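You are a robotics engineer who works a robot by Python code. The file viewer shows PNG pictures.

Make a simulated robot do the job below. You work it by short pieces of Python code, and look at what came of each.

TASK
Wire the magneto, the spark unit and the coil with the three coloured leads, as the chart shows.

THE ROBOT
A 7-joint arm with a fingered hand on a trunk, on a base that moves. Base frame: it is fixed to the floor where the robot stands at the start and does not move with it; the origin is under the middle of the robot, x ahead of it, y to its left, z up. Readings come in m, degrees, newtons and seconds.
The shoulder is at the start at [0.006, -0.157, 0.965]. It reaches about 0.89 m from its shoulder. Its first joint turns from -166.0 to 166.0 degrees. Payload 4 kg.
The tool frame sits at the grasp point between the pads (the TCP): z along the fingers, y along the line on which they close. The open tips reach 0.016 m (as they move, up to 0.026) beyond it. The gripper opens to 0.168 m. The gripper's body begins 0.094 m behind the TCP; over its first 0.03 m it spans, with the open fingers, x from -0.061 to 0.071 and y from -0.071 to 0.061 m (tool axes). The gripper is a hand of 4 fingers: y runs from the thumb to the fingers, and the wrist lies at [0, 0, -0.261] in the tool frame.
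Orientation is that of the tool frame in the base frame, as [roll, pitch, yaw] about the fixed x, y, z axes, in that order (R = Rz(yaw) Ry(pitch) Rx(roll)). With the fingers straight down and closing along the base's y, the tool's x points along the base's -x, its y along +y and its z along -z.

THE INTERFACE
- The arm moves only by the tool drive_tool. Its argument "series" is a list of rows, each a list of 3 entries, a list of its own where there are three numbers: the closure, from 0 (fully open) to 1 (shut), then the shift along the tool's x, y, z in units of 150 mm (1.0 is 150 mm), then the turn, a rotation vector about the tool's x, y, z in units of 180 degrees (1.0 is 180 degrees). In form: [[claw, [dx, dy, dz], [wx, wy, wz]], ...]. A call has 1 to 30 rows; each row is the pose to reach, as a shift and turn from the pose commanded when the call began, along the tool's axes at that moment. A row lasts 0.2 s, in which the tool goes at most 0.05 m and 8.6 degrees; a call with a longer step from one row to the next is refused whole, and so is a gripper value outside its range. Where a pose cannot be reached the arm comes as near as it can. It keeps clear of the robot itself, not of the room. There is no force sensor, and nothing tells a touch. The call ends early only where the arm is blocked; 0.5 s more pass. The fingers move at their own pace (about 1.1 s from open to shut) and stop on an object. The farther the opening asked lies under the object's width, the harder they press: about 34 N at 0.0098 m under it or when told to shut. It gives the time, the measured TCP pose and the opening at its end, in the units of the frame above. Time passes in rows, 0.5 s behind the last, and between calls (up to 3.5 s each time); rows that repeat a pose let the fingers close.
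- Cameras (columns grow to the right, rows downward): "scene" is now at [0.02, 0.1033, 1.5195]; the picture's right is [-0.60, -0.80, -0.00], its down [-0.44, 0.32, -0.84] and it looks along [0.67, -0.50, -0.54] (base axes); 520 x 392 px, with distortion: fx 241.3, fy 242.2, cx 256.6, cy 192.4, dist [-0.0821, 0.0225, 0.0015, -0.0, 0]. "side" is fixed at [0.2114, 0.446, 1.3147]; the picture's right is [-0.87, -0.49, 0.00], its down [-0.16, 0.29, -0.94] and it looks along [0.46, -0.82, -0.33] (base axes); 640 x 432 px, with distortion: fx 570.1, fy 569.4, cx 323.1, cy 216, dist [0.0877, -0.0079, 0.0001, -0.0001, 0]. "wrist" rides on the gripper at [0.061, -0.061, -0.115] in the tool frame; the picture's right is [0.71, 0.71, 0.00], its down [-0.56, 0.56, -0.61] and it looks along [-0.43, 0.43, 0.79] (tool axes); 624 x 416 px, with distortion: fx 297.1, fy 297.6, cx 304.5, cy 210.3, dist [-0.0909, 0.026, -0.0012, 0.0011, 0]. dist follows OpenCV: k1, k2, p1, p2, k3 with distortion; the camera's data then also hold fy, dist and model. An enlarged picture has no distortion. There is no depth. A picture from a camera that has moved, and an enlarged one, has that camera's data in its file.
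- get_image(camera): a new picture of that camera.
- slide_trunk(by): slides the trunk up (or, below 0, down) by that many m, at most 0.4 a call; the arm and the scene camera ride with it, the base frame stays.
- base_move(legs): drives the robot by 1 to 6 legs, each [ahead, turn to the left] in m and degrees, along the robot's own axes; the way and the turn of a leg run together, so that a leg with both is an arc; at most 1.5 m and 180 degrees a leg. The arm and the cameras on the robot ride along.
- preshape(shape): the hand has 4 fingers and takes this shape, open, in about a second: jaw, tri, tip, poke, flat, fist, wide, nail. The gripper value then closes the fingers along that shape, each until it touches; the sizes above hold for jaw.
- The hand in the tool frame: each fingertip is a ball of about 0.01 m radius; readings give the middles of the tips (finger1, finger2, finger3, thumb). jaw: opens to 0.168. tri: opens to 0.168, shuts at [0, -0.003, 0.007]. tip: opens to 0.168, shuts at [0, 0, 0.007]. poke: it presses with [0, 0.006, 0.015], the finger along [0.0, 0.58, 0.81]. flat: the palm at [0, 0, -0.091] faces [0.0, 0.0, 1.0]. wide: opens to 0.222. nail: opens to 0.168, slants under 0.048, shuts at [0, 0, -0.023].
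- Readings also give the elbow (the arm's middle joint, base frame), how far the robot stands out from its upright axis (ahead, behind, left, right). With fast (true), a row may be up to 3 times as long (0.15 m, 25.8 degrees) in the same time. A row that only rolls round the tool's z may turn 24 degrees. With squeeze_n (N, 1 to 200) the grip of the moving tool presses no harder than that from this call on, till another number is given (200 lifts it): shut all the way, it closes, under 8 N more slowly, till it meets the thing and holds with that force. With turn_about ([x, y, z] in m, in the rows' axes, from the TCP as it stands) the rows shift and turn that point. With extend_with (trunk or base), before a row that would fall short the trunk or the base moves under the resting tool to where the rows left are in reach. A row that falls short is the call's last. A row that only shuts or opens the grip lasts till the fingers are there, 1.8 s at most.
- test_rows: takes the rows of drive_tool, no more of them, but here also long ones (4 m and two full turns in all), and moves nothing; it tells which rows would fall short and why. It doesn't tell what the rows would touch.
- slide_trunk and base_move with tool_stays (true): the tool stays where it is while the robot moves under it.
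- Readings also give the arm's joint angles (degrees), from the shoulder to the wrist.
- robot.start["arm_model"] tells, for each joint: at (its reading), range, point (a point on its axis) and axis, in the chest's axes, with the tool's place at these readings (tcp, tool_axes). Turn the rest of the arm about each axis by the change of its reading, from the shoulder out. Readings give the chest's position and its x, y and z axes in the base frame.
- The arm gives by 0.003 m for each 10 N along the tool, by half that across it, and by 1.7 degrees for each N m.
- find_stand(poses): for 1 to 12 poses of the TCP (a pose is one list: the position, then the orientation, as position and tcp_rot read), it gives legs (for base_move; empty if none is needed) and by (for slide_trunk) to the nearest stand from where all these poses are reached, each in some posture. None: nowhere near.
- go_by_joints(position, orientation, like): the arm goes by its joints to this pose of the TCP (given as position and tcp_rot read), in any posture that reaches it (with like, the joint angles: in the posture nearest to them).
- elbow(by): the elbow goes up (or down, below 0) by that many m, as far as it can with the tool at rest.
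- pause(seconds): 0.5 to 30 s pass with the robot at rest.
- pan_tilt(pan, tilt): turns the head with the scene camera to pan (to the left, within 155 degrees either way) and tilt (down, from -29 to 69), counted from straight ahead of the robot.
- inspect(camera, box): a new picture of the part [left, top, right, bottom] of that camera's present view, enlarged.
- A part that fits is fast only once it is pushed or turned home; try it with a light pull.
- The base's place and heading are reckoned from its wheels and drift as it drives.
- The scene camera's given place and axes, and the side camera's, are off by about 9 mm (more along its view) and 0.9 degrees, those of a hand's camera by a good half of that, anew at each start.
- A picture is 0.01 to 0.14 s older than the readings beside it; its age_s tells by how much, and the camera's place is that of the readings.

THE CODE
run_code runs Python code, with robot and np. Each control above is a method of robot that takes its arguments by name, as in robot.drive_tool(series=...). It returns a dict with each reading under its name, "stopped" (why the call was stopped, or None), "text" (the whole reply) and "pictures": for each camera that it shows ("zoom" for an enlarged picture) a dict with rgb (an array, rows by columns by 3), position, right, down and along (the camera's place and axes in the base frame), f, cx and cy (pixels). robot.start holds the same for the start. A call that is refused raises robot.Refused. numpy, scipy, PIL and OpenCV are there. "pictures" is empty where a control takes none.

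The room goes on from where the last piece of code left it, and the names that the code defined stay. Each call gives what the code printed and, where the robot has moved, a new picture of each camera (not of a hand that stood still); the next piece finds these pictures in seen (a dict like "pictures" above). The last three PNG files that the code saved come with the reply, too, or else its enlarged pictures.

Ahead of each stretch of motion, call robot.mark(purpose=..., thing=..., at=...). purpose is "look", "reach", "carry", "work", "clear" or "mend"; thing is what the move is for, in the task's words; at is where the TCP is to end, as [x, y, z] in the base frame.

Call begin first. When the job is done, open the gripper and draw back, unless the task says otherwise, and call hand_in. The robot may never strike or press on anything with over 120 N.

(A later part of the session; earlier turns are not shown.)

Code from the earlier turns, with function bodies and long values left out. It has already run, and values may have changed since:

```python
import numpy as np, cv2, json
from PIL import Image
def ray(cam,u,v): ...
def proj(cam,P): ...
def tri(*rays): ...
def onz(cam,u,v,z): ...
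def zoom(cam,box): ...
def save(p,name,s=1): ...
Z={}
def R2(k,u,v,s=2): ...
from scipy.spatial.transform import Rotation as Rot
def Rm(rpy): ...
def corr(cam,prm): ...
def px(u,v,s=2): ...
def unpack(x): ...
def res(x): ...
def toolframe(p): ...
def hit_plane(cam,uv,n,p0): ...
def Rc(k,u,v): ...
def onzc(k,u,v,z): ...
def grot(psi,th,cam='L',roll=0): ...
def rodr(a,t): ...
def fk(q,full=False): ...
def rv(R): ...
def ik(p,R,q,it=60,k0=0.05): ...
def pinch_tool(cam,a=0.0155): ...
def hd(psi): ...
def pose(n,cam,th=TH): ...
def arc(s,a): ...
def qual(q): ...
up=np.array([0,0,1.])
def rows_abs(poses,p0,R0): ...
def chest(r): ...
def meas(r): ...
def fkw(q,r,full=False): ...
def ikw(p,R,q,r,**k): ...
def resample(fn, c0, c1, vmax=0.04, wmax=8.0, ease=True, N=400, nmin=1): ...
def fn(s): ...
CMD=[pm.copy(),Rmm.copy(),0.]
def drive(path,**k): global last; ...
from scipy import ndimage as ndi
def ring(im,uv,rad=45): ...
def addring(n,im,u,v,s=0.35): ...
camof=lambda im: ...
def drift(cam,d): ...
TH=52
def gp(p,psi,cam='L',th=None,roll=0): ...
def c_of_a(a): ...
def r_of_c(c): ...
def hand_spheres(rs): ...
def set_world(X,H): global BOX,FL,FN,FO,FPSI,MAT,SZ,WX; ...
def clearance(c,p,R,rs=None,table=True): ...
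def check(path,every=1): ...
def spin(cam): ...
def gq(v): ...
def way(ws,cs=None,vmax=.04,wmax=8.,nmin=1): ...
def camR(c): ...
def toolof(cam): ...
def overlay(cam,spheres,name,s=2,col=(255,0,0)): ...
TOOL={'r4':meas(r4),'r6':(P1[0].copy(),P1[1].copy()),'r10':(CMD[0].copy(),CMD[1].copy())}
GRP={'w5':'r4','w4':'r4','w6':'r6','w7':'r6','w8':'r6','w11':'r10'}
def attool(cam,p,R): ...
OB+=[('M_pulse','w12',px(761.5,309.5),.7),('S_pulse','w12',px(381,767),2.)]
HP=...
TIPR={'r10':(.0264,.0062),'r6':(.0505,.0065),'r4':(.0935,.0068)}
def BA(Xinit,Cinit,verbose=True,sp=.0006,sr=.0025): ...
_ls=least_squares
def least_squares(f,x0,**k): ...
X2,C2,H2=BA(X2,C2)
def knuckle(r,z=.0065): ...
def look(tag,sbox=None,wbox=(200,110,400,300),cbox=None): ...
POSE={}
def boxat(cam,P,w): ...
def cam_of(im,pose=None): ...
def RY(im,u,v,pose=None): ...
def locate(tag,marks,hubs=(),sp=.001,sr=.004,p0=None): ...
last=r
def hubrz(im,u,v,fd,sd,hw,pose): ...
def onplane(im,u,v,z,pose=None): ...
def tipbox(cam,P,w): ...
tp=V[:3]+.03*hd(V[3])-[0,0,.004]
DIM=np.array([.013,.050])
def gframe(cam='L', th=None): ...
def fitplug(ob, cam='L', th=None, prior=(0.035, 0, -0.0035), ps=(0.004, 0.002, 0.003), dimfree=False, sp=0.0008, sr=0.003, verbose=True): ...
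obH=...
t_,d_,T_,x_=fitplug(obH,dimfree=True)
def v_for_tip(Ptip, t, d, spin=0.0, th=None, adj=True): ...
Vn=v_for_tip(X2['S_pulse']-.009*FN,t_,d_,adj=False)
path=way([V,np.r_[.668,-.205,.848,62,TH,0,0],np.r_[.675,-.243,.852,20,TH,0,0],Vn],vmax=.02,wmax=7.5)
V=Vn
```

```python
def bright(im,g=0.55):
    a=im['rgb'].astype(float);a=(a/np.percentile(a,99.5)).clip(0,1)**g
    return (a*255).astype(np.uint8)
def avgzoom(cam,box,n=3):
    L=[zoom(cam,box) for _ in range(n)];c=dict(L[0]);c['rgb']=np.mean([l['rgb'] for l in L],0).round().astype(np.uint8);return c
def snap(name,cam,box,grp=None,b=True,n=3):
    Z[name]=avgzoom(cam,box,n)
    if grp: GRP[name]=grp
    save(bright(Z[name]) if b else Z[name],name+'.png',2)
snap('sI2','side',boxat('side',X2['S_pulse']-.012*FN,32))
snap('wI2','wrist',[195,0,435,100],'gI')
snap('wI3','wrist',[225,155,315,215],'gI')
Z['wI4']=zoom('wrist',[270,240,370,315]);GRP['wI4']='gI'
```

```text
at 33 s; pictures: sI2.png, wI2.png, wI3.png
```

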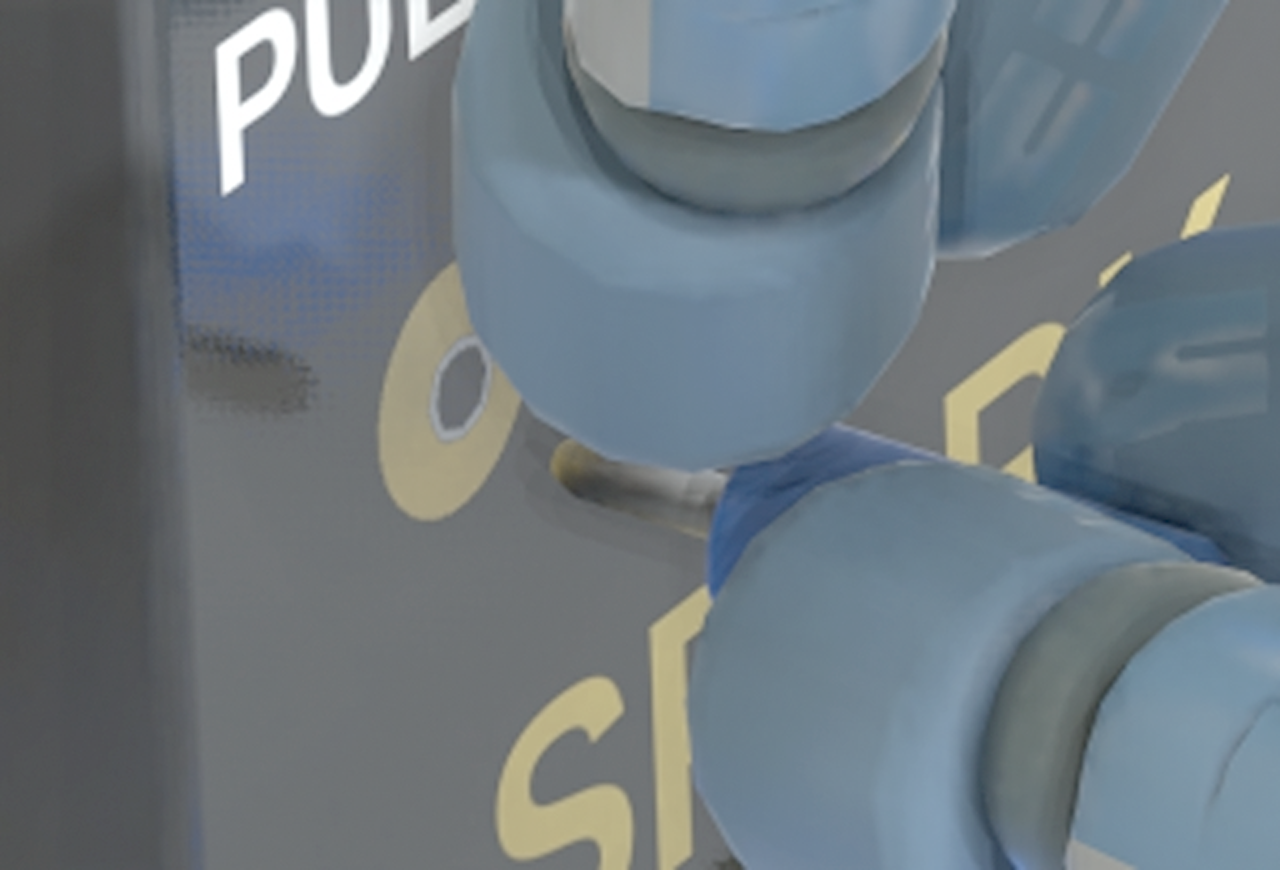

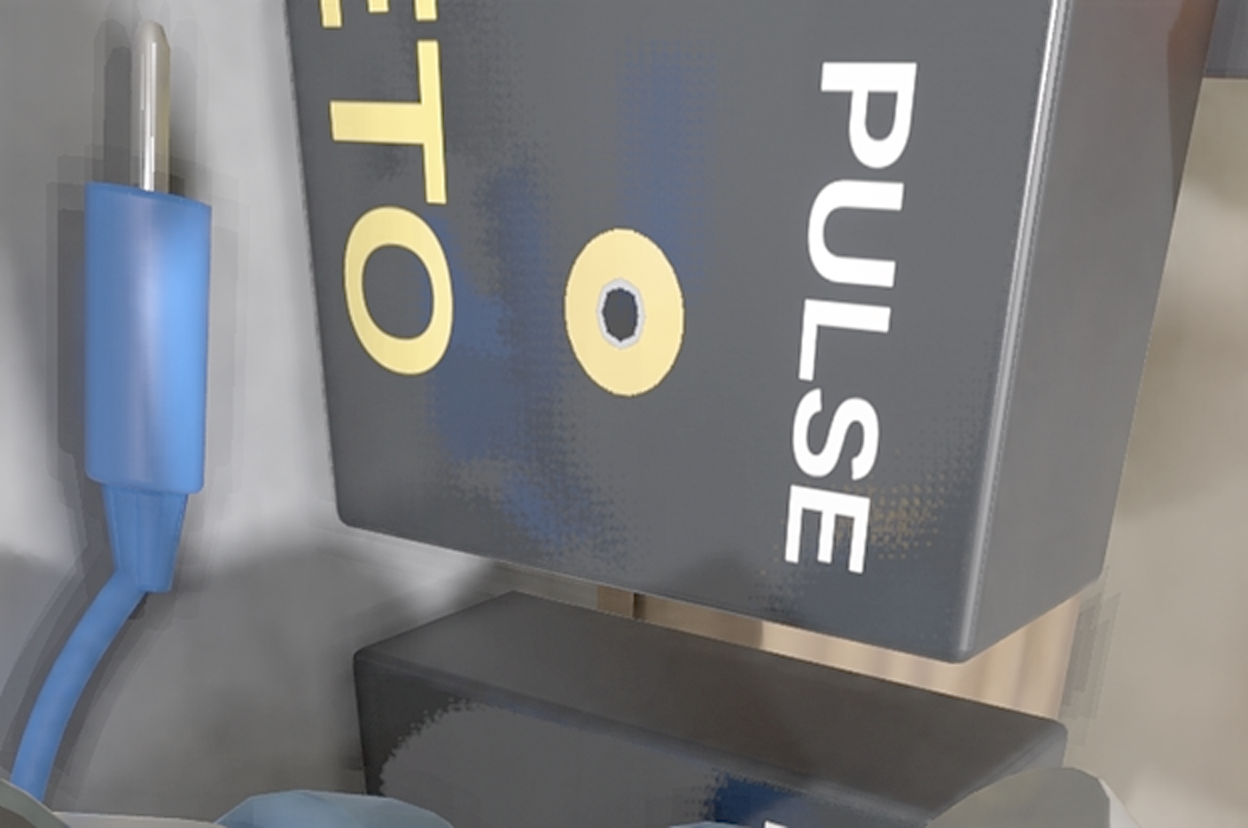

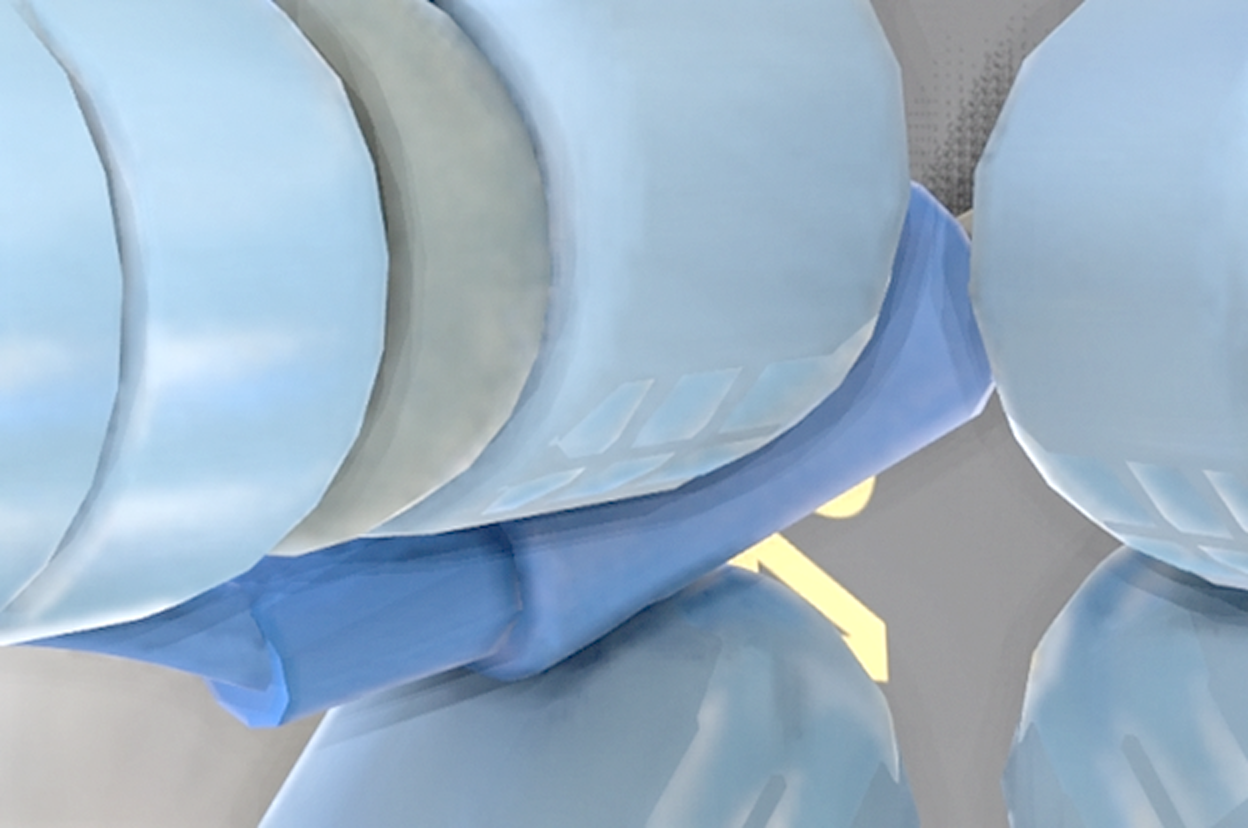

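```python
TOOL['gI']=POSE['gI'][:2];TOOL['gH']=POSE['gH'][:2];TOOL['gG']=POSE['gG'][:2]
def autoring(n,im,s=.5,rad=60):
    uv=proj(cam_of(im),X2[n])[0];o=ring(Z[im],uv,rad)
    if o is None: print('none',n,im);return
    print(n,im,np.round(o[0]*2+.5,1),'off',np.round(o[0]-uv,1),'axes',np.round(o[1],1));return o[0]
def ring(im,uv,rad=45):
    a=im['rgb'].astype(float);H,W=a.shape[:2];u,v=int(round(uv[0])),int(round(uv[1]))
    x0,y0=max(0,u-rad),max(0,v-rad);s=a[y0:min(H,v+rad),x0:min(W,u+rad)]
    g=((s[...,0]+s[...,1])/2-s[...,2])
    s4=cv2.resize(g,None,fx=4,fy=4,interpolation=cv2.INTER_CUBIC)
    c=np.array([(u-x0+.5)*4-.5,(v-y0+.5)*4-.5]);yy,xx=np.mgrid[:s4.shape[0],:s4.shape[1]]
    near=(xx-c[0])**2+(yy-c[1])**2<(4*rad*.4)**2
    m=ndi.binary_fill_holes(s4>0.45*np.percentile(s4[near],90));lab,n=ndi.label(m);k=lab[int(c[1]),int(c[0])]
    if k==0: return None
    yy,xx=np.nonzero(lab==k)
    return np.array([(xx.mean()+.5)/4-.5+x0,(yy.mean()+.5)/4-.5+y0]),np.sqrt(np.linalg.eigvalsh(np.cov(xx,yy)))/2
for n,im,s in (('M_pulse','wI2',.8),('S_charge','wI4',1.),('S_out','wI4',1.5)):
    uv=autoring(n,im)
    if uv is not None and n!='S_out': OB.append((n,im,uv,s))
OB+=[('M_pulse','wH',px(679,773),.7),('M_pulse','wG',px(741,805),1.),('M_charge','wG',px(909,588),1.)]
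HP+=[('gI','kT',(0,-1),(1,0),'wI',149,204),('gI','kT',(0,-1),(1,0),'sI',879,587),('gI','k1',(1,0),(0,-1),'wI',981,222),('gI','k1',(1,0),(0,-1),'sI',637,198),
     ('gI','sa',(1,0),(0,0),'cI',395,303),('gI','sb',(1,0),(0,0),'cI',353,312),('gI','sb',(1,0),(0,0),'sI',686,42),('gI','k2',(0,1),(1,0),'cI',552,83),
     ('gH','kT',(0,-1),(1,0),'wH',148,203),('gH','kT',(0,-1),(1,0),'sH',1128,290),('gH','kT',(0,-1),(1,0),'cH',808,298),('gH','k2',(0,1),(1,0),'cH',367,115),('gH','k1',(1,0),(0,-1),'wH',981,222),
     ('gG','kT',(0,-1),(1,0),'wG',148,203),('gG','kT',(0,-1),(1,0),'sG',1128,347)]
HP=[h for h in HP if not(h[0]=='gI' and h[1]=='sa')]
TIPR.update({'gI':(.016,.006),'gH':(.016,.006),'gG':(.0177,.007)})
import inspect as _i
_TR=dict(TIPR)
X3,C3,H3=BA(X2,C2)
```

```text
M_pulse wI2 [623.8 312. ] off [ 0.2 15.1] axes [29.3 41.4]
S_charge wI4 [544.8 291.3] off [ 4.8 21.3] axes [25.7 48.2]
S_out wI4 [541.3 665.5] off [ 5.5 20.7] axes [20.6 44.4]
cost 44.46970386585361 n 446 h [ 0.8475  0.8027  0.8085  0.0104  0.0118  0.0442 -0.0982  0.0578  0.0595  0.0577] sd [0.0008 0.001  0.0009] drift [ 0.0004  0.0011 -0.0067]
[[ -9.5076   1.7988  -0.4813   0.1216   0.0077   0.2625]
 [ -6.6665   4.0104 -16.3687  -0.4559   0.2152  -0.2012]
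 [  6.7125   3.2766  -6.4429   0.1672  -0.5825   0.0803]]
['gG', 'gH', 'gI', 'r10', 'r4', 'r6'] 
 [[ 0.18 -0.38  0.66  0.33 -0.87 -0.52]
 [-0.28  0.2  -0.43 -0.33 -0.31  0.21]
 [ 0.39  0.58 -0.87  4.78  0.57  0.37]
 [-0.87  0.02  0.15  0.01 -1.99  1.19]
 [-0.01  0.14 -0.    0.78 -0.03  0.88]
 [ 0.28 -0.48  0.47 -2.79 -0.41  0.45]]
{('gG', 'kT'): [0.0534, -0.0412], ('gH', 'k1'): [0.0524, -0.041], ('gH', 'k2'): [0.052, -0.0407], ('gH', 'kT'): [0.0535, -0.0412], ('gI', 'k1'): [0.0524, -0.041], ('gI', 'k2'): [0.0524, -0.041], ('gI', 'kT'): [0.0532, -0.0411], ('r10', 'k1'): [0.0607, -0.0427], ('r10', 'k2'): [0.0602, -0.0427], ('r10', 'k3'): [0.0597, -0.0425], ('r10', 'kT'): [0.0605, -0.0428], ('r4', 'k1'): [0.0768, -0.0504], ('r4', 'kT'): [0.0758, -0.0498], ('r6', 'k1'): [0.073, -0.048], ('r6', 'kT'): [0.073, -0.0483]}
C_earth [ 0.7447 -0.5207  0.8475] [1.  0.9 0.8]
C_feed [ 0.7436 -0.4706  0.8475] [0.9 0.8 0.8]
M_charge [ 0.7371 -0.1405  0.8475] [0.7 0.7 0.8]
M_light [ 0.736  -0.0923  0.8475] [0.7 0.9 0.8]
M_pulse [ 0.7381 -0.1886  0.8475] [0.7 0.7 0.8]
S_charge [ 0.7411 -0.3487  0.8476] [0.8 0.6 0.8]
S_out [ 0.7421 -0.3947  0.8475] [0.8 0.6 0.8]
S_pulse [ 0.7393 -0.2565  0.8475] [0.7 0.6 0.8]
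S_stop [ 0.7403 -0.3027  0.8475] [0.7 0.6 0.8]
b1back [ 0.7043 -0.2145  0.809 ] [1.1 0.7 1.1]
b1tip [ 0.7158 -0.1664  0.8084] [0.7 0.7 0.9]
b2back [ 0.6668 -0.2053  0.8096] [1.2 0.8 1.2]
b2tip [ 0.6765 -0.1572  0.8076] [0.7 0.7 0.9]
r1back [ 0.6917 -0.4805  0.8081] [1.1 1.3 1. ]
r1tip [ 0.7175 -0.5209  0.8089] [1.1 1.3 1. ]
r2back [ 0.6581 -0.501   0.8085] [1.4 1.4 1.1]
r2tip [ 0.6842 -0.5416  0.8085] [1.3 1.3 1.1]
y1back [ 0.5416 -0.3928  0.8086] [0.8 1.  1. ]
y1tip [ 0.5167 -0.4359  0.8083] [0.8 1.  0.9]
y2back [ 0.5074 -0.3735  0.8085] [0.8 0.8 0.9]
y2tip [ 0.4826 -0.4169  0.8082] [0.8 0.8 0.9]
[('Stopl', 'c2', [2.1, -1.2])] hub [ 0.   0.2  0.  -0.3  0.   0.5 -0.7  1.2  0.3 -0.8 -0.1  0.  -0.3  0.   0.2  0.1 -0.4 -0.2  0.5 -0.3 -0.9 -0.  -0.1  0.1  0.3  0.2 -0.4 -0.2  0.1  0.2  0.2
  0.1  0.2  0.1  0.2  0.6  0.1  0.1  0.1 -0.3 -0.   0.  -0.1 -0.1  0.1  0.2 -0.2  0.2 -0.1  0.3  0.   0.1  0.3 -0.1  0.2  0.1 -0.3 -0.3 -0.  -0.2 -1.1  0.
  1.9  0.7 -0.5 -0.1 -0.1 -0.2 -0.1 -0.5 -0.3  0.3  0.2 -0.6 -0.2 -0.3 -0.  -0.2 -0.2 -0.2]
at 33 s; pictures: none, as the robot has not moved
```

```python
X2,C2,H2=X3,C3,H3;CC=C2;set_world(X2,H2)
# plug sizes from the other blue plug, seen square-on
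pI,RI=POSE['gI'][:2];pI=pI+np.array([.39,.58,-.87])*1e-3;RI=Rot.from_rotvec(np.array([4.78,.57,.37])*1e-3).as_matrix()@RI
bb=[onplane('wI2',u,v,H2[2],(pI,RI)) for u,v in ((151,23),(149,196),(145,484),(148,586))];print(bb,[np.linalg.norm(b-bb[0]) for b in bb])
obH=[o[:6]+(X2['M_pulse'],) if o[2]=='mark' else o for o in obH]
obI=[('gI','sI2','tip',566,466,.25),('gI','sI2','pin',600,502,.12),('gI','sI2','pin',700,535,.12),('gI','sI2','edge',850,428,.15),('gI','sI2','edge',940,457,.15),('gI','sI2','edge',1200,537,.2),
     ('gI','wI3','edge',560,662,.12),('gI','wI3','edge',740,555,.12),('gI','wI3','edge',972,418,.12),('gI','wI3','back',248,665,.4),
     ('gI','wI','hubT',149,204,.2),('gI','sI','hubT',879,587,.25),('gI','wI','hub1',981,222,.2),('gI','sI','hub1',637,198,.25),('gI','cI','hub2',552,83,.5),('gH','cH','hub2',367,115,.4),
     ('gI','wI2','mark',623.8,312,.15,X2['M_pulse']),('gI','wI4','mark',544.8,291.3,.25,X2['S_charge'])]
t_,d_,T_,x_=fitplug(obH+obI,dimfree=True)
def offs(Pt,n):
    e=Pt-X2[n];return np.round(np.array([e@FN,e@FL,e[2]])*1e3,2)
p,R=T_['gI'];print('tip from socket fwd/left/up',offs(R@t_+p,'S_pulse'),'dir',np.degrees([(R@d_)@FL,(R@d_)[2]]))
def draw_plug(im,pose,t,d,name,sock=None,Lp=.014):
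    cam=cam_of(im,pose);p,R=pose;tw=R@t+p;dw=R@d;a=cv2.resize(bright(Z[im]),None,fx=2,fy=2,interpolation=cv2.INTER_CUBIC)
    def circ(P,n,rad,col):
        e1=np.cross(n,[0,0,1.]);e1/=np.linalg.norm(e1);e2=np.cross(n,e1);tt=np.linspace(0,2*np.pi,40)[:,None]
        uv=(proj(cam,P+rad*(np.cos(tt)*e1+np.sin(tt)*e2))+.5)*2-.5;cv2.polylines(a,[np.round(uv*16).astype(np.int32)],True,col,1,cv2.LINE_AA,4)
    for s,rad in ((0,.001),(.001,.0018),(Lp,.0018),(Lp,.006),(Lp+.026,.006)): circ(tw-s*dw,dw,rad,(255,0,0))
    if sock: circ(X2[sock],FN,.007,(0,255,0));circ(X2[sock],FN,.002,(0,255,0))
    Image.fromarray(a).save(name)
draw_plug('sI2',T_['gI'],t_,d_,'o1.png','S_pulse');draw_plug('wI3',T_['gI'],t_,d_,'o2.png','S_pulse')
```

```text
[array([ 0.716 , -0.1661,  0.8085]), array([ 0.713 , -0.1795,  0.8085]), array([ 0.7072, -0.2046,  0.8085]), array([ 0.7055, -0.2146,  0.8085])] [np.float64(0.0), np.float64(0.01371829575539834), np.float64(0.03947296775023473), np.float64(0.04959898422662839)]
tip fwd/left/up mm [35.45 -2.45 -2.51] +- [0.24 0.26 0.24] yaw,pitch [-0.3  2.6] +- [1. 1.] dims [14.5 47.8]
gH dev [-1.3  -0.59  0.16] [-0.11  0.1   0.19] tip [ 0.676  -0.1535  0.8193] dir [0.1288 0.9908 0.0425]
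gI dev [-0.06  0.56 -0.43] [0.33 0.04 0.11] tip [ 0.7313 -0.2554  0.8457] dir [0.9988 0.019  0.0441]
res [-0.  -0.4  0.3  0.8 -1.7  0.9  0.8 -0.8  0.2 -0.8 -0.1  0.6  1.5  0.5  0.2 -0.4 -0.9 -0.2  0.5 -0.1  0.6 -0.4  0.   0.1 -1.5 -1.5 -0.9 -0.5 -0.8 -0.4 -1.6
 -0.9  0.2  0.2 -0.2 -0.6 -0.5  1.2  1.6 -1.1  2.4 -0.9 -0.5 -0.9 -0.6 -0.5  0.4 -0.3  0.4 -0.9  1.1]
tip from socket fwd/left/up [-7.96  1.19 -1.8 ] dir [-0.0565  2.5269]
at 33 s; pictures: o1.png, o2.png
```

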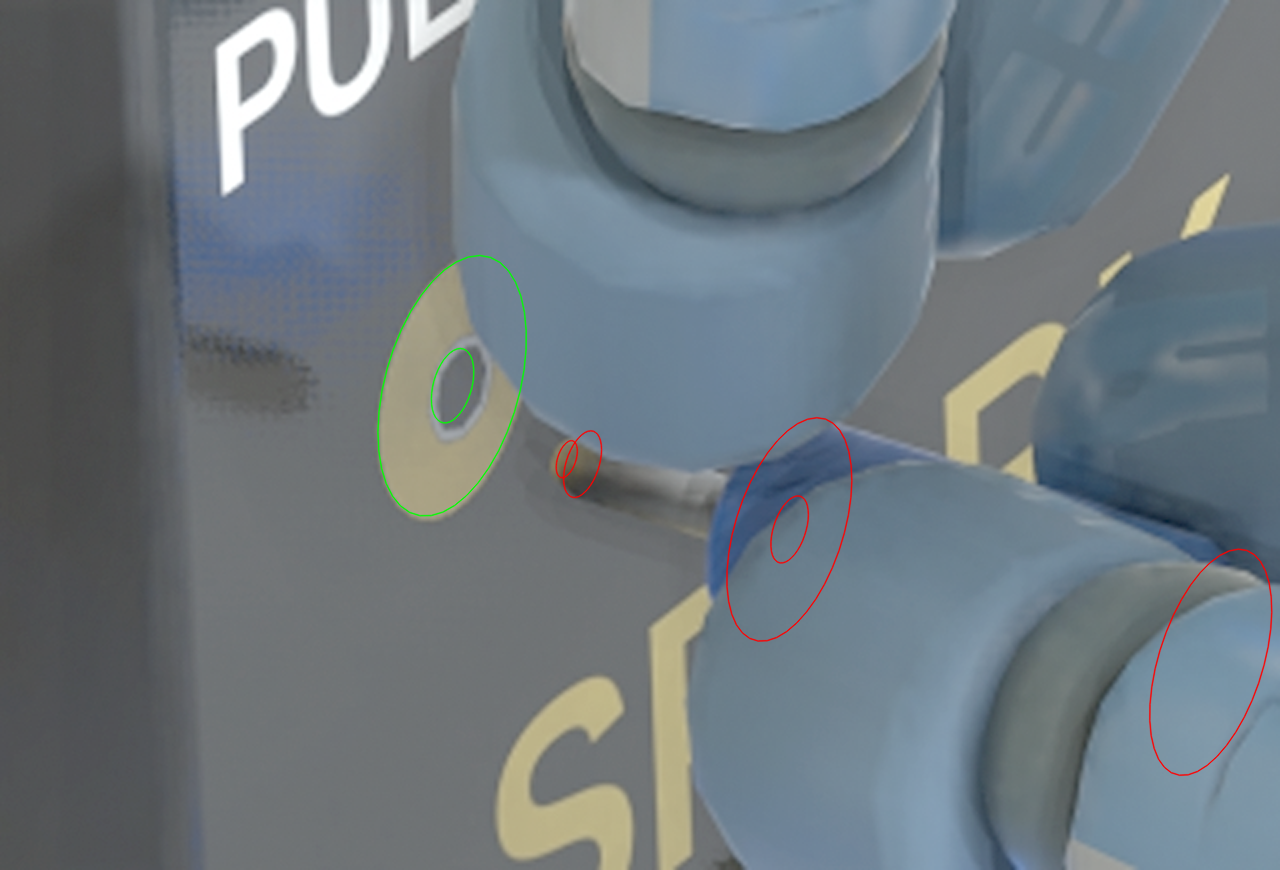

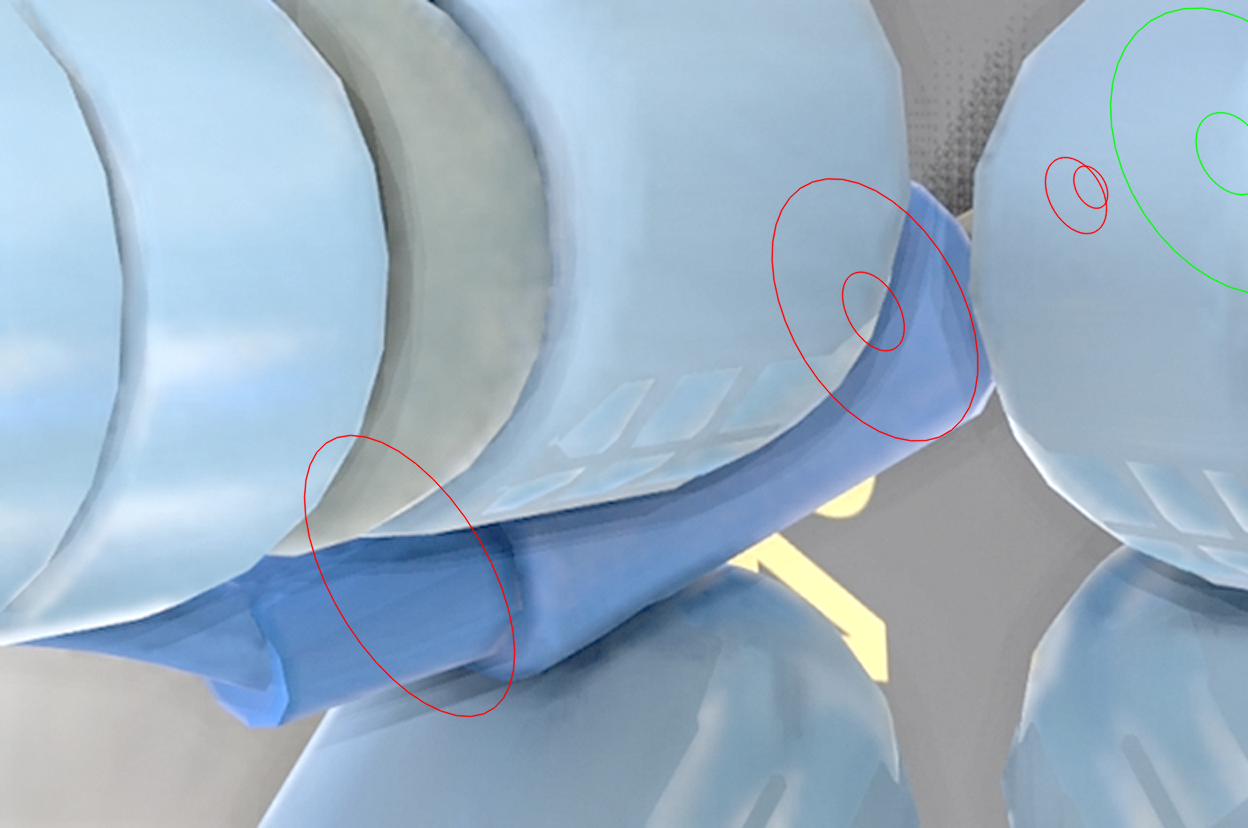

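```python
LP,LB,LT=.0138,.0396,.0496
def fitplug(ob,cam='L',th=None,prior=(.035,0,-.003),ps=(.004,.003,.003),sp=.0008,sr=.003,verbose=True,centre=.0007,dprior=(0,0),ds=.1):
    G=gframe(cam,th);o0=pinch_tool(cam);groups=sorted({o[0] for o in ob})
    hubs=sorted({o[2] for o in ob if o[2].startswith('hub')});n1=5+6*len(groups)
    HB={'hubT':((0,-1),(1,0),.0115),'hub1':((1,0),(0,-1),.0104),'hub2':((0,1),(1,0),.0104),'hub3':((-1,0),(0,-1),.0104)}
    def un(x):
        t=o0+G@x[:3];d=G@np.array([np.cos(x[3])*np.cos(x[4]),np.sin(x[3])*np.cos(x[4]),np.sin(x[4])])
        T={g:(POSE[g][0]+x[5+6*i:8+6*i],Rot.from_rotvec(x[8+6*i:11+6*i]).as_matrix()@POSE[g][1]) for i,g in enumerate(groups)}
        return t,d,T
    def f(x):
        t,d,T=un(x);r=[]
        for o in ob:
            g,im,k,u,v,s=o[:6];p,R=T[g];oo,dd=RY(im,u,v,(p,R));tw=R@t+p;dw=R@d;s=s*1e-3
            if k in('edge','pin'):
                n=np.cross(dd,dw);r.append((abs((tw-oo)@n)/np.linalg.norm(n)-(.006 if k=='edge' else .0018))/s);continue
            if k in('frim','rrim'):
                c=tw-dw*(LP+.0002 if k=='frim' else LB-.0002);q=oo+dd*((c-oo)@dw)/(dd@dw)-c;n=np.linalg.norm(q);tg_=np.cross(dw,q/n);m=np.cross(dd,tg_);m/=np.linalg.norm(m)
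                r.append((n-.006)*abs(m@q/n)/s);continue
            if k=='mark': P=X2[o[6]] if isinstance(o[6],str) else o[6]
            elif k.startswith('hub'): j=n1+3*hubs.index(k);P=R@x[j:j+3]+p
            else: P=tw-dw*{'tip':0,'front':LP,'back':LT}[k]
            e1=np.cross(dd,[0,0,1.]);e1/=np.linalg.norm(e1);e2=np.cross(dd,e1);r+=[(P-oo)@e1/s,(P-oo)@e2/s]
        r+=list((x[:3]-prior)/ps)+list((x[3:5]-dprior)/ds)+list(x[5:n1]/np.tile([sp]*3+[sr]*3,len(groups)))+[(x[1]-x[0]*np.tan(x[3]))/centre]
        for i,k in enumerate(hubs):
            fd,sd,hw=HB[k[:4]];h=x[n1+3*i:n1+3*i+3]
            r+=[(h[:2]@np.array(sd)-hw)/.0003,(np.hypot(h[:2]@np.array(fd)-H2[5],h[2]-H2[6])-H2[7])/.0002,(h[:2]@np.array(fd)-.053)/.004]
        return np.array(r)
    x0=np.r_[prior,dprior,np.zeros(6*len(groups)),np.ravel([np.r_[np.array(HB[k[:4]][0])*.053+np.array(HB[k[:4]][1])*.011,-.041] for k in hubs])]
    s=_ls(f,x0,x_scale=.01,method='lm');x=s.x;sd=np.sqrt(np.diag(np.linalg.inv(s.jac.T@s.jac)));t,d,T=un(x)
    if verbose:
        print('tip fwd/left/up mm',np.round(x[:3]*1e3,2),'+-',np.round(sd[:3]*1e3,2),'yaw,pitch',np.round(np.degrees(x[3:5]),1),'+-',np.round(np.degrees(sd[3:5]),1))
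        for i,g in enumerate(groups): print(g,'dev',np.round(x[5+6*i:8+6*i]*1e3,2),np.round(np.degrees(x[8+6*i:11+6*i]),2))
        print('res',np.round(s.fun,1)[:sum(1 if o[2] in('edge','pin','frim','rrim') else 2 for o in ob)])
    return t,d,T,x
def report(g,n):
    p,R=T_[g];print('tip from',n,'fwd/left/up',offs(R@t_+p,n),'dir left/up deg',np.round(np.degrees([(R@d_)@FL,(R@d_)[2]]),1))
obI2=obI+[('gI','sI2','frim',709,550,.15),('gI','sI2','frim',728,480,.15),('gI','wI3','frim',945,210,.15),('gI','wI3','frim',993,385,.15),('gI','wI3','rrim',500,680,.2)]
t_,d_,T_,x_=fitplug(obH+obI2);report('gI','S_pulse')
draw_plug('sI2',T_['gI'],t_,d_,'o1.png','S_pulse');draw_plug('wI3',T_['gI'],t_,d_,'o2.png','S_pulse')
```

```text
tip fwd/left/up mm [34.9  -1.76 -1.69] +- [0.18 0.23 0.2 ] yaw,pitch [-3.  -0.1] +- [0.5 0.5]
gH dev [-0.73  0.05 -0.6 ] [-0.13 -0.07  0.08]
gI dev [ 0.35  0.64 -0.96] [ 0.24 -0.04 -0.06]
res [-0.2 -0.2  0.2  0.8 -1.8  0.7  0.7 -0.8  0.  -0.7 -0.6  1.2  2.2  0.8  0.1  0.2 -0.8  0.3 -0.3  0.   0.5  0.7 -1.  -0.9 -1.6 -2.  -1.  -1.  -1.7 -1.7 -0.8
 -0.6  0.1 -0.4  0.4  0.1 -0.4  0.3  1.3 -0.1  0.3 -0.2  0.  -0.4  0.1  0.5 -0.5 -0.1 -0.3 -0.6  0.1  0.1  0.1  0.2 -0.  -1.7]
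tip from S_pulse fwd/left/up [-8.08  1.83 -1.47] dir left/up deg [-2.9 -0. ]
at 33 s; pictures: o1.png, o2.png
```

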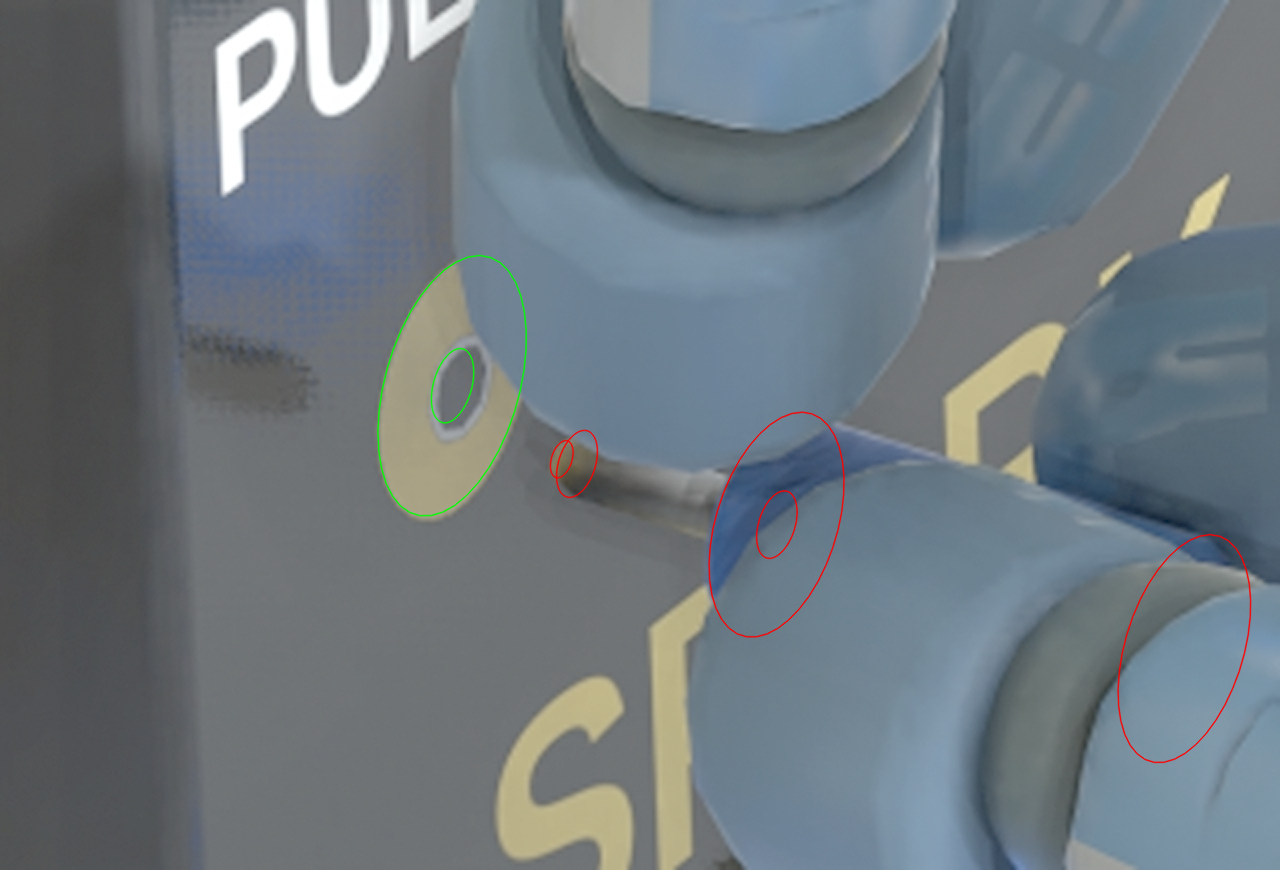

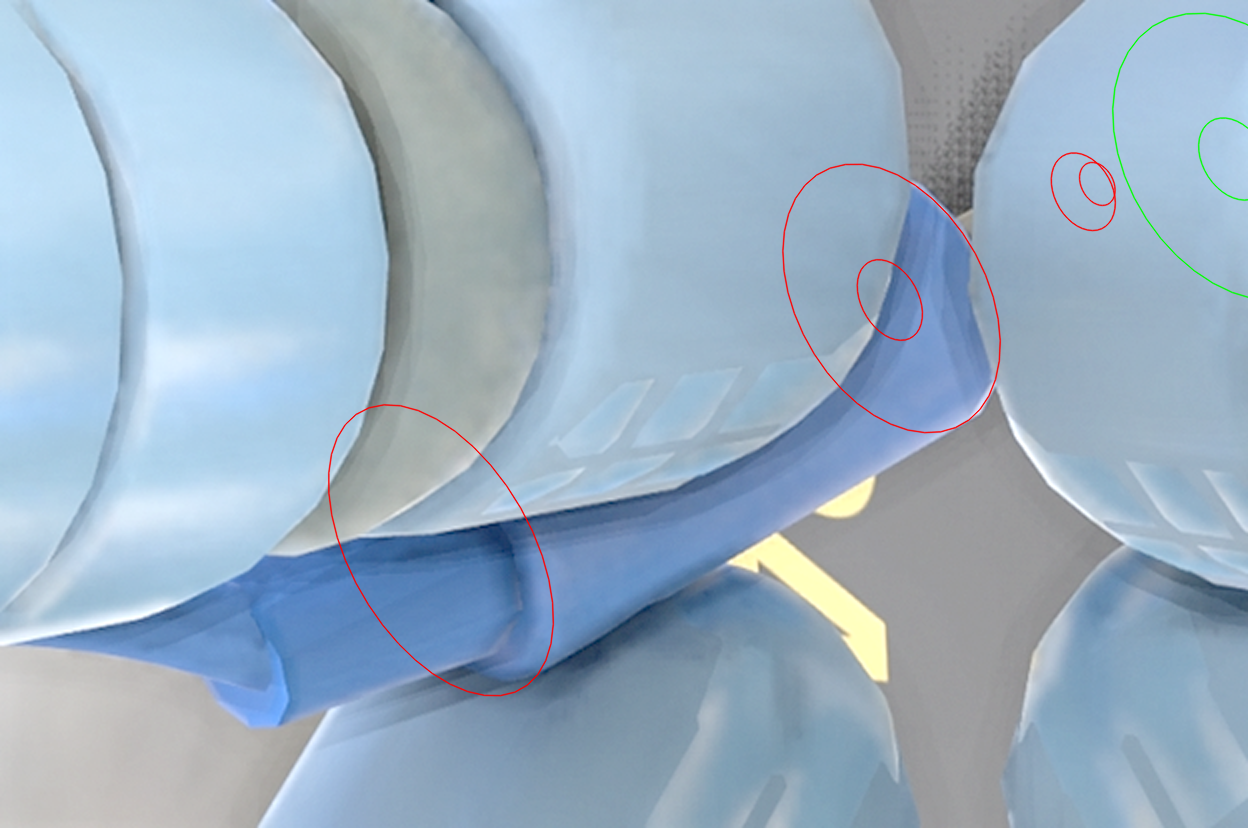

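```python
def align(g,n,gap,k=1.,extra=(0,0)):
    # waypoint that brings the measured pin onto the socket axis, gap before the face
    pa,Ra=T_[g];pc,Rc_=POSE[g][:2];dR=Ra@Rc_.T;dp=pa-pc;d0=Ra@d_;dd=d0+k*(FN-d0)
    def f(x):
        p,R=gq(np.r_[x,V[5:]]);R=dR@R;return np.r_[(R@t_+p+dp-(X2[n]-gap*FN+extra[0]*FL+extra[1]*up))*100,(R@d_-dd)@FL,(R@d_-dd)[2]]
    return np.r_[_ls(f,V[:5]).x,V[5:]]
Vn=align('gI','S_pulse',.0015,k=.85,extra=(.0002,0));print(V,Vn)
mid=Vn-np.r_[.003*FN,0,0,0,0]
path=way([V,mid,Vn],vmax=.004,nmin=3);print(len(path),clearance(*path[-1]))
robot.mark(purpose='work',thing='blue lead, first plug into spark unit PULSE',at=list(map(float,gq(Vn+np.r_[.009*FN,0,0,0,0])[0])))
r=drive(path);V=Vn
def atsock(tag,n,mk,w=36):
    POSE['g'+tag]=(CMD[0].copy(),CMD[1].copy(),last)
    Z['w'+tag+'f']=robot.get_image(camera='wrist')['pictures']['wrist'];GRP['w'+tag+'f']='g'+tag
    marks=[]
    for i,m in enumerate(mk):
        u,v=proj(cam_of('w'+tag+'f'),X2[m])[0];nm='w%sm%d'%(tag,i);u=np.clip(u,52,572);v=np.clip(v,35,381)
        Z[nm]=zoom('wrist',[u-52,v-35,u+52,v+35]);GRP[nm]='g'+tag;uv=autoring(m,nm,rad=130)
        if uv is not None: marks.append(('g'+tag,nm,'mark',uv[0]*2+.5,uv[1]*2+.5,.2,m))
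    snap('s'+tag,'side',boxat('side',X2[n]-.012*FN,w))
    snap('w'+tag,'wrist',[225,155,315,215],'g'+tag)
    return marks
mJ=atsock('J','S_pulse',['M_pulse','S_charge'])
```

```text
[ 0.6959 -0.2545  0.8487  1.2633 52.      0.      0.    ] [ 0.7025 -0.2575  0.8502  3.7709 52.0209  0.      0.    ]
4 ((np.float64(9.7), 'spark', 'tip1'), (np.float64(40.4), 'tip2'))
t 33.9 pos [ 0.7058 -0.2542  0.8668] err mm [-0.7  3.1  0.1] deg [ 0.01 -0.04  0.12] w 0.0169 q [46.6, -60.5, 20.2, 138.1, -13.6, -28.7, 28.9] chest z 1.0451
tips [[0.0141, 0.0, 0.0049], [0.0003, 0.014, 0.0049], [-0.019, 0.0002, 0.0055], [0.0004, -0.0177, 0.0071]]
M_pulse wJm0 [652.  434.1] off [13.6  5.7] axes [64.4 92.7]
S_charge wJm1 [641.1 404.7] off [ 8.  -2.7] axes [28.6 52.9]
at 34 s; pictures: scene, wrist, side, sJ.png, wJ.png
```

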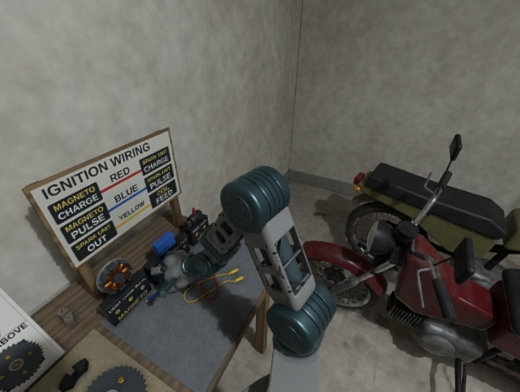

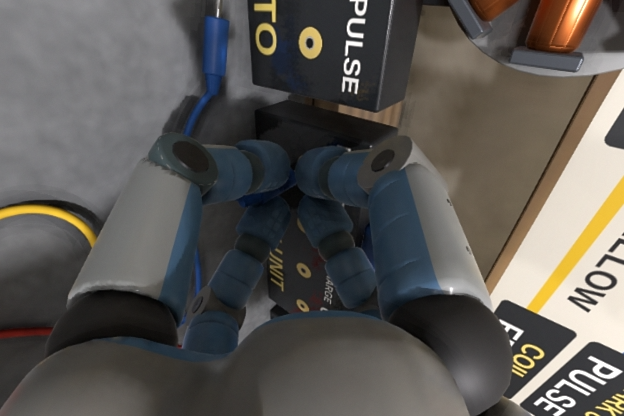

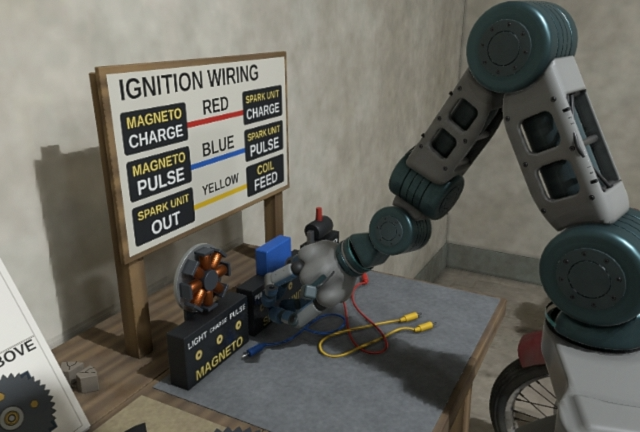

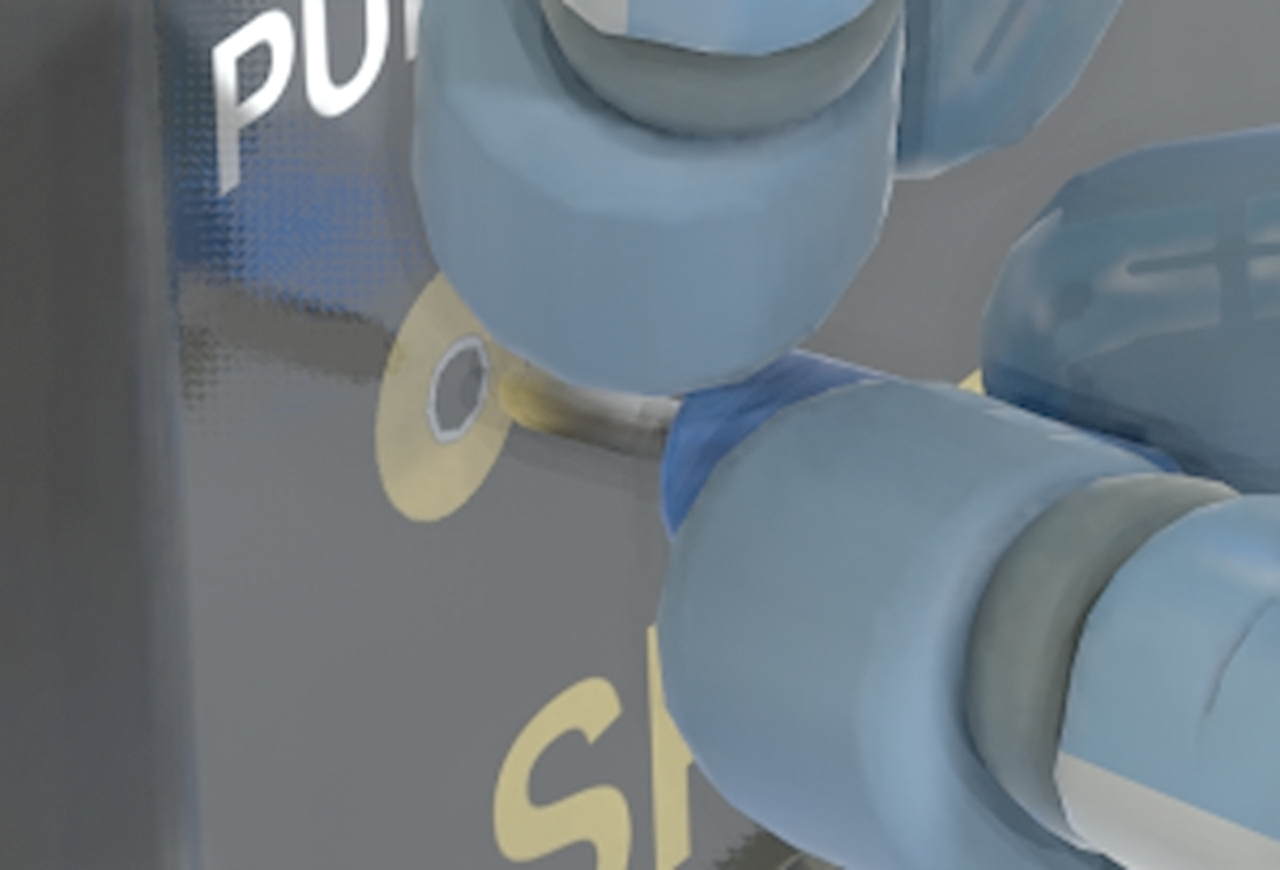

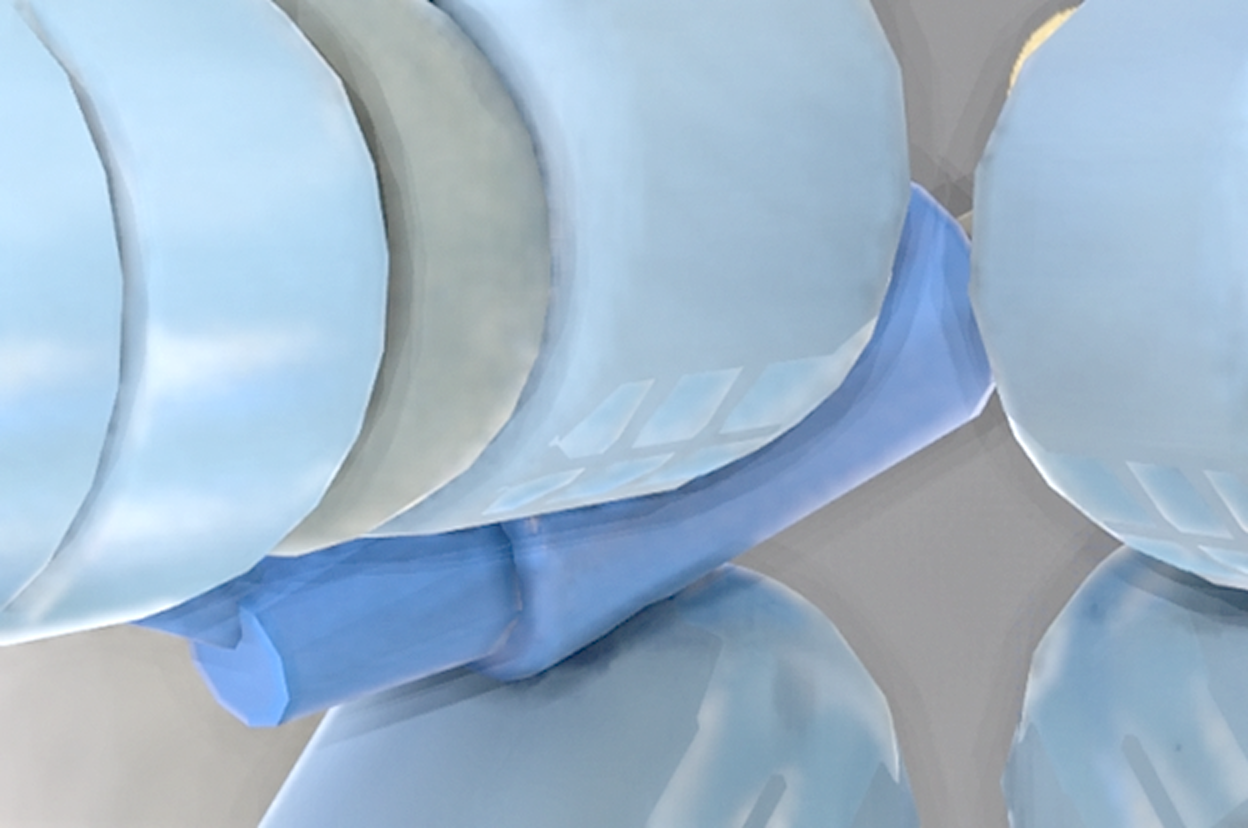

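```python
obJ=[('gJ','sJ','tip',513,392,.3),('gJ','sJ','pin',560,434,.12),('gJ','sJ','pin',655,456,.12),('gJ','sJ','edge',810,354,.15),('gJ','sJ','edge',880,377,.15),('gJ','sJ','edge',1160,452,.2),('gJ','sJ','frim',662,480,.15),('gJ','sJ','frim',683,400,.15)]+mJ
t_,d_,T_,x_=fitplug(obH+obI2+obJ);report('gI','S_pulse');report('gJ','S_pulse')
draw_plug('sJ',T_['gJ'],t_,d_,'o1.png','S_pulse');draw_plug('wJ',T_['gJ'],t_,d_,'o2.png','S_pulse')
```

```text
tip fwd/left/up mm [34.85 -1.84 -1.58] +- [0.17 0.22 0.18] yaw,pitch [-3.1  0.2] +- [0.5 0.4]
gH dev [-0.72  0.05 -0.65] [-0.16 -0.08  0.1 ]
gI dev [ 0.42  0.63 -1.02] [ 0.25 -0.01 -0.04]
gJ dev [-1.63  0.35 -0.28] [ 0.01 -0.14  0.03]
res [-0.3 -0.7  0.1  0.7 -1.9  0.8  0.8 -1.2  0.1 -0.8 -0.6  1.6  2.6  0.9 -0.5  0.3 -0.8  0.3 -0.3  0.   0.4  0.8 -1.2 -0.8 -1.9 -1.5 -0.7 -1.  -1.4 -1.2 -0.4
 -0.5 -0.5 -0.3  0.7  0.1 -0.3  0.1  1.3 -0.   0.3 -0.3  0.1 -0.4  0.   0.4 -0.5 -0.  -0.4 -0.3 -0.1  0.1  0.2  0.6 -0.1 -1.7 -1.3 -1.2 -1.2 -3.2 -1.1 -2.4
 -1.2  0.2 -0.  -0.5  0.5 -0.6  0.3]
tip from S_pulse fwd/left/up [-8.07  1.75 -1.43] dir left/up deg [-3.1  0.2]
tip from S_pulse fwd/left/up [-3.49 -0.16  0.84] dir left/up deg [-0.5  0.4]
at 34 s; pictures: o1.png, o2.png
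```

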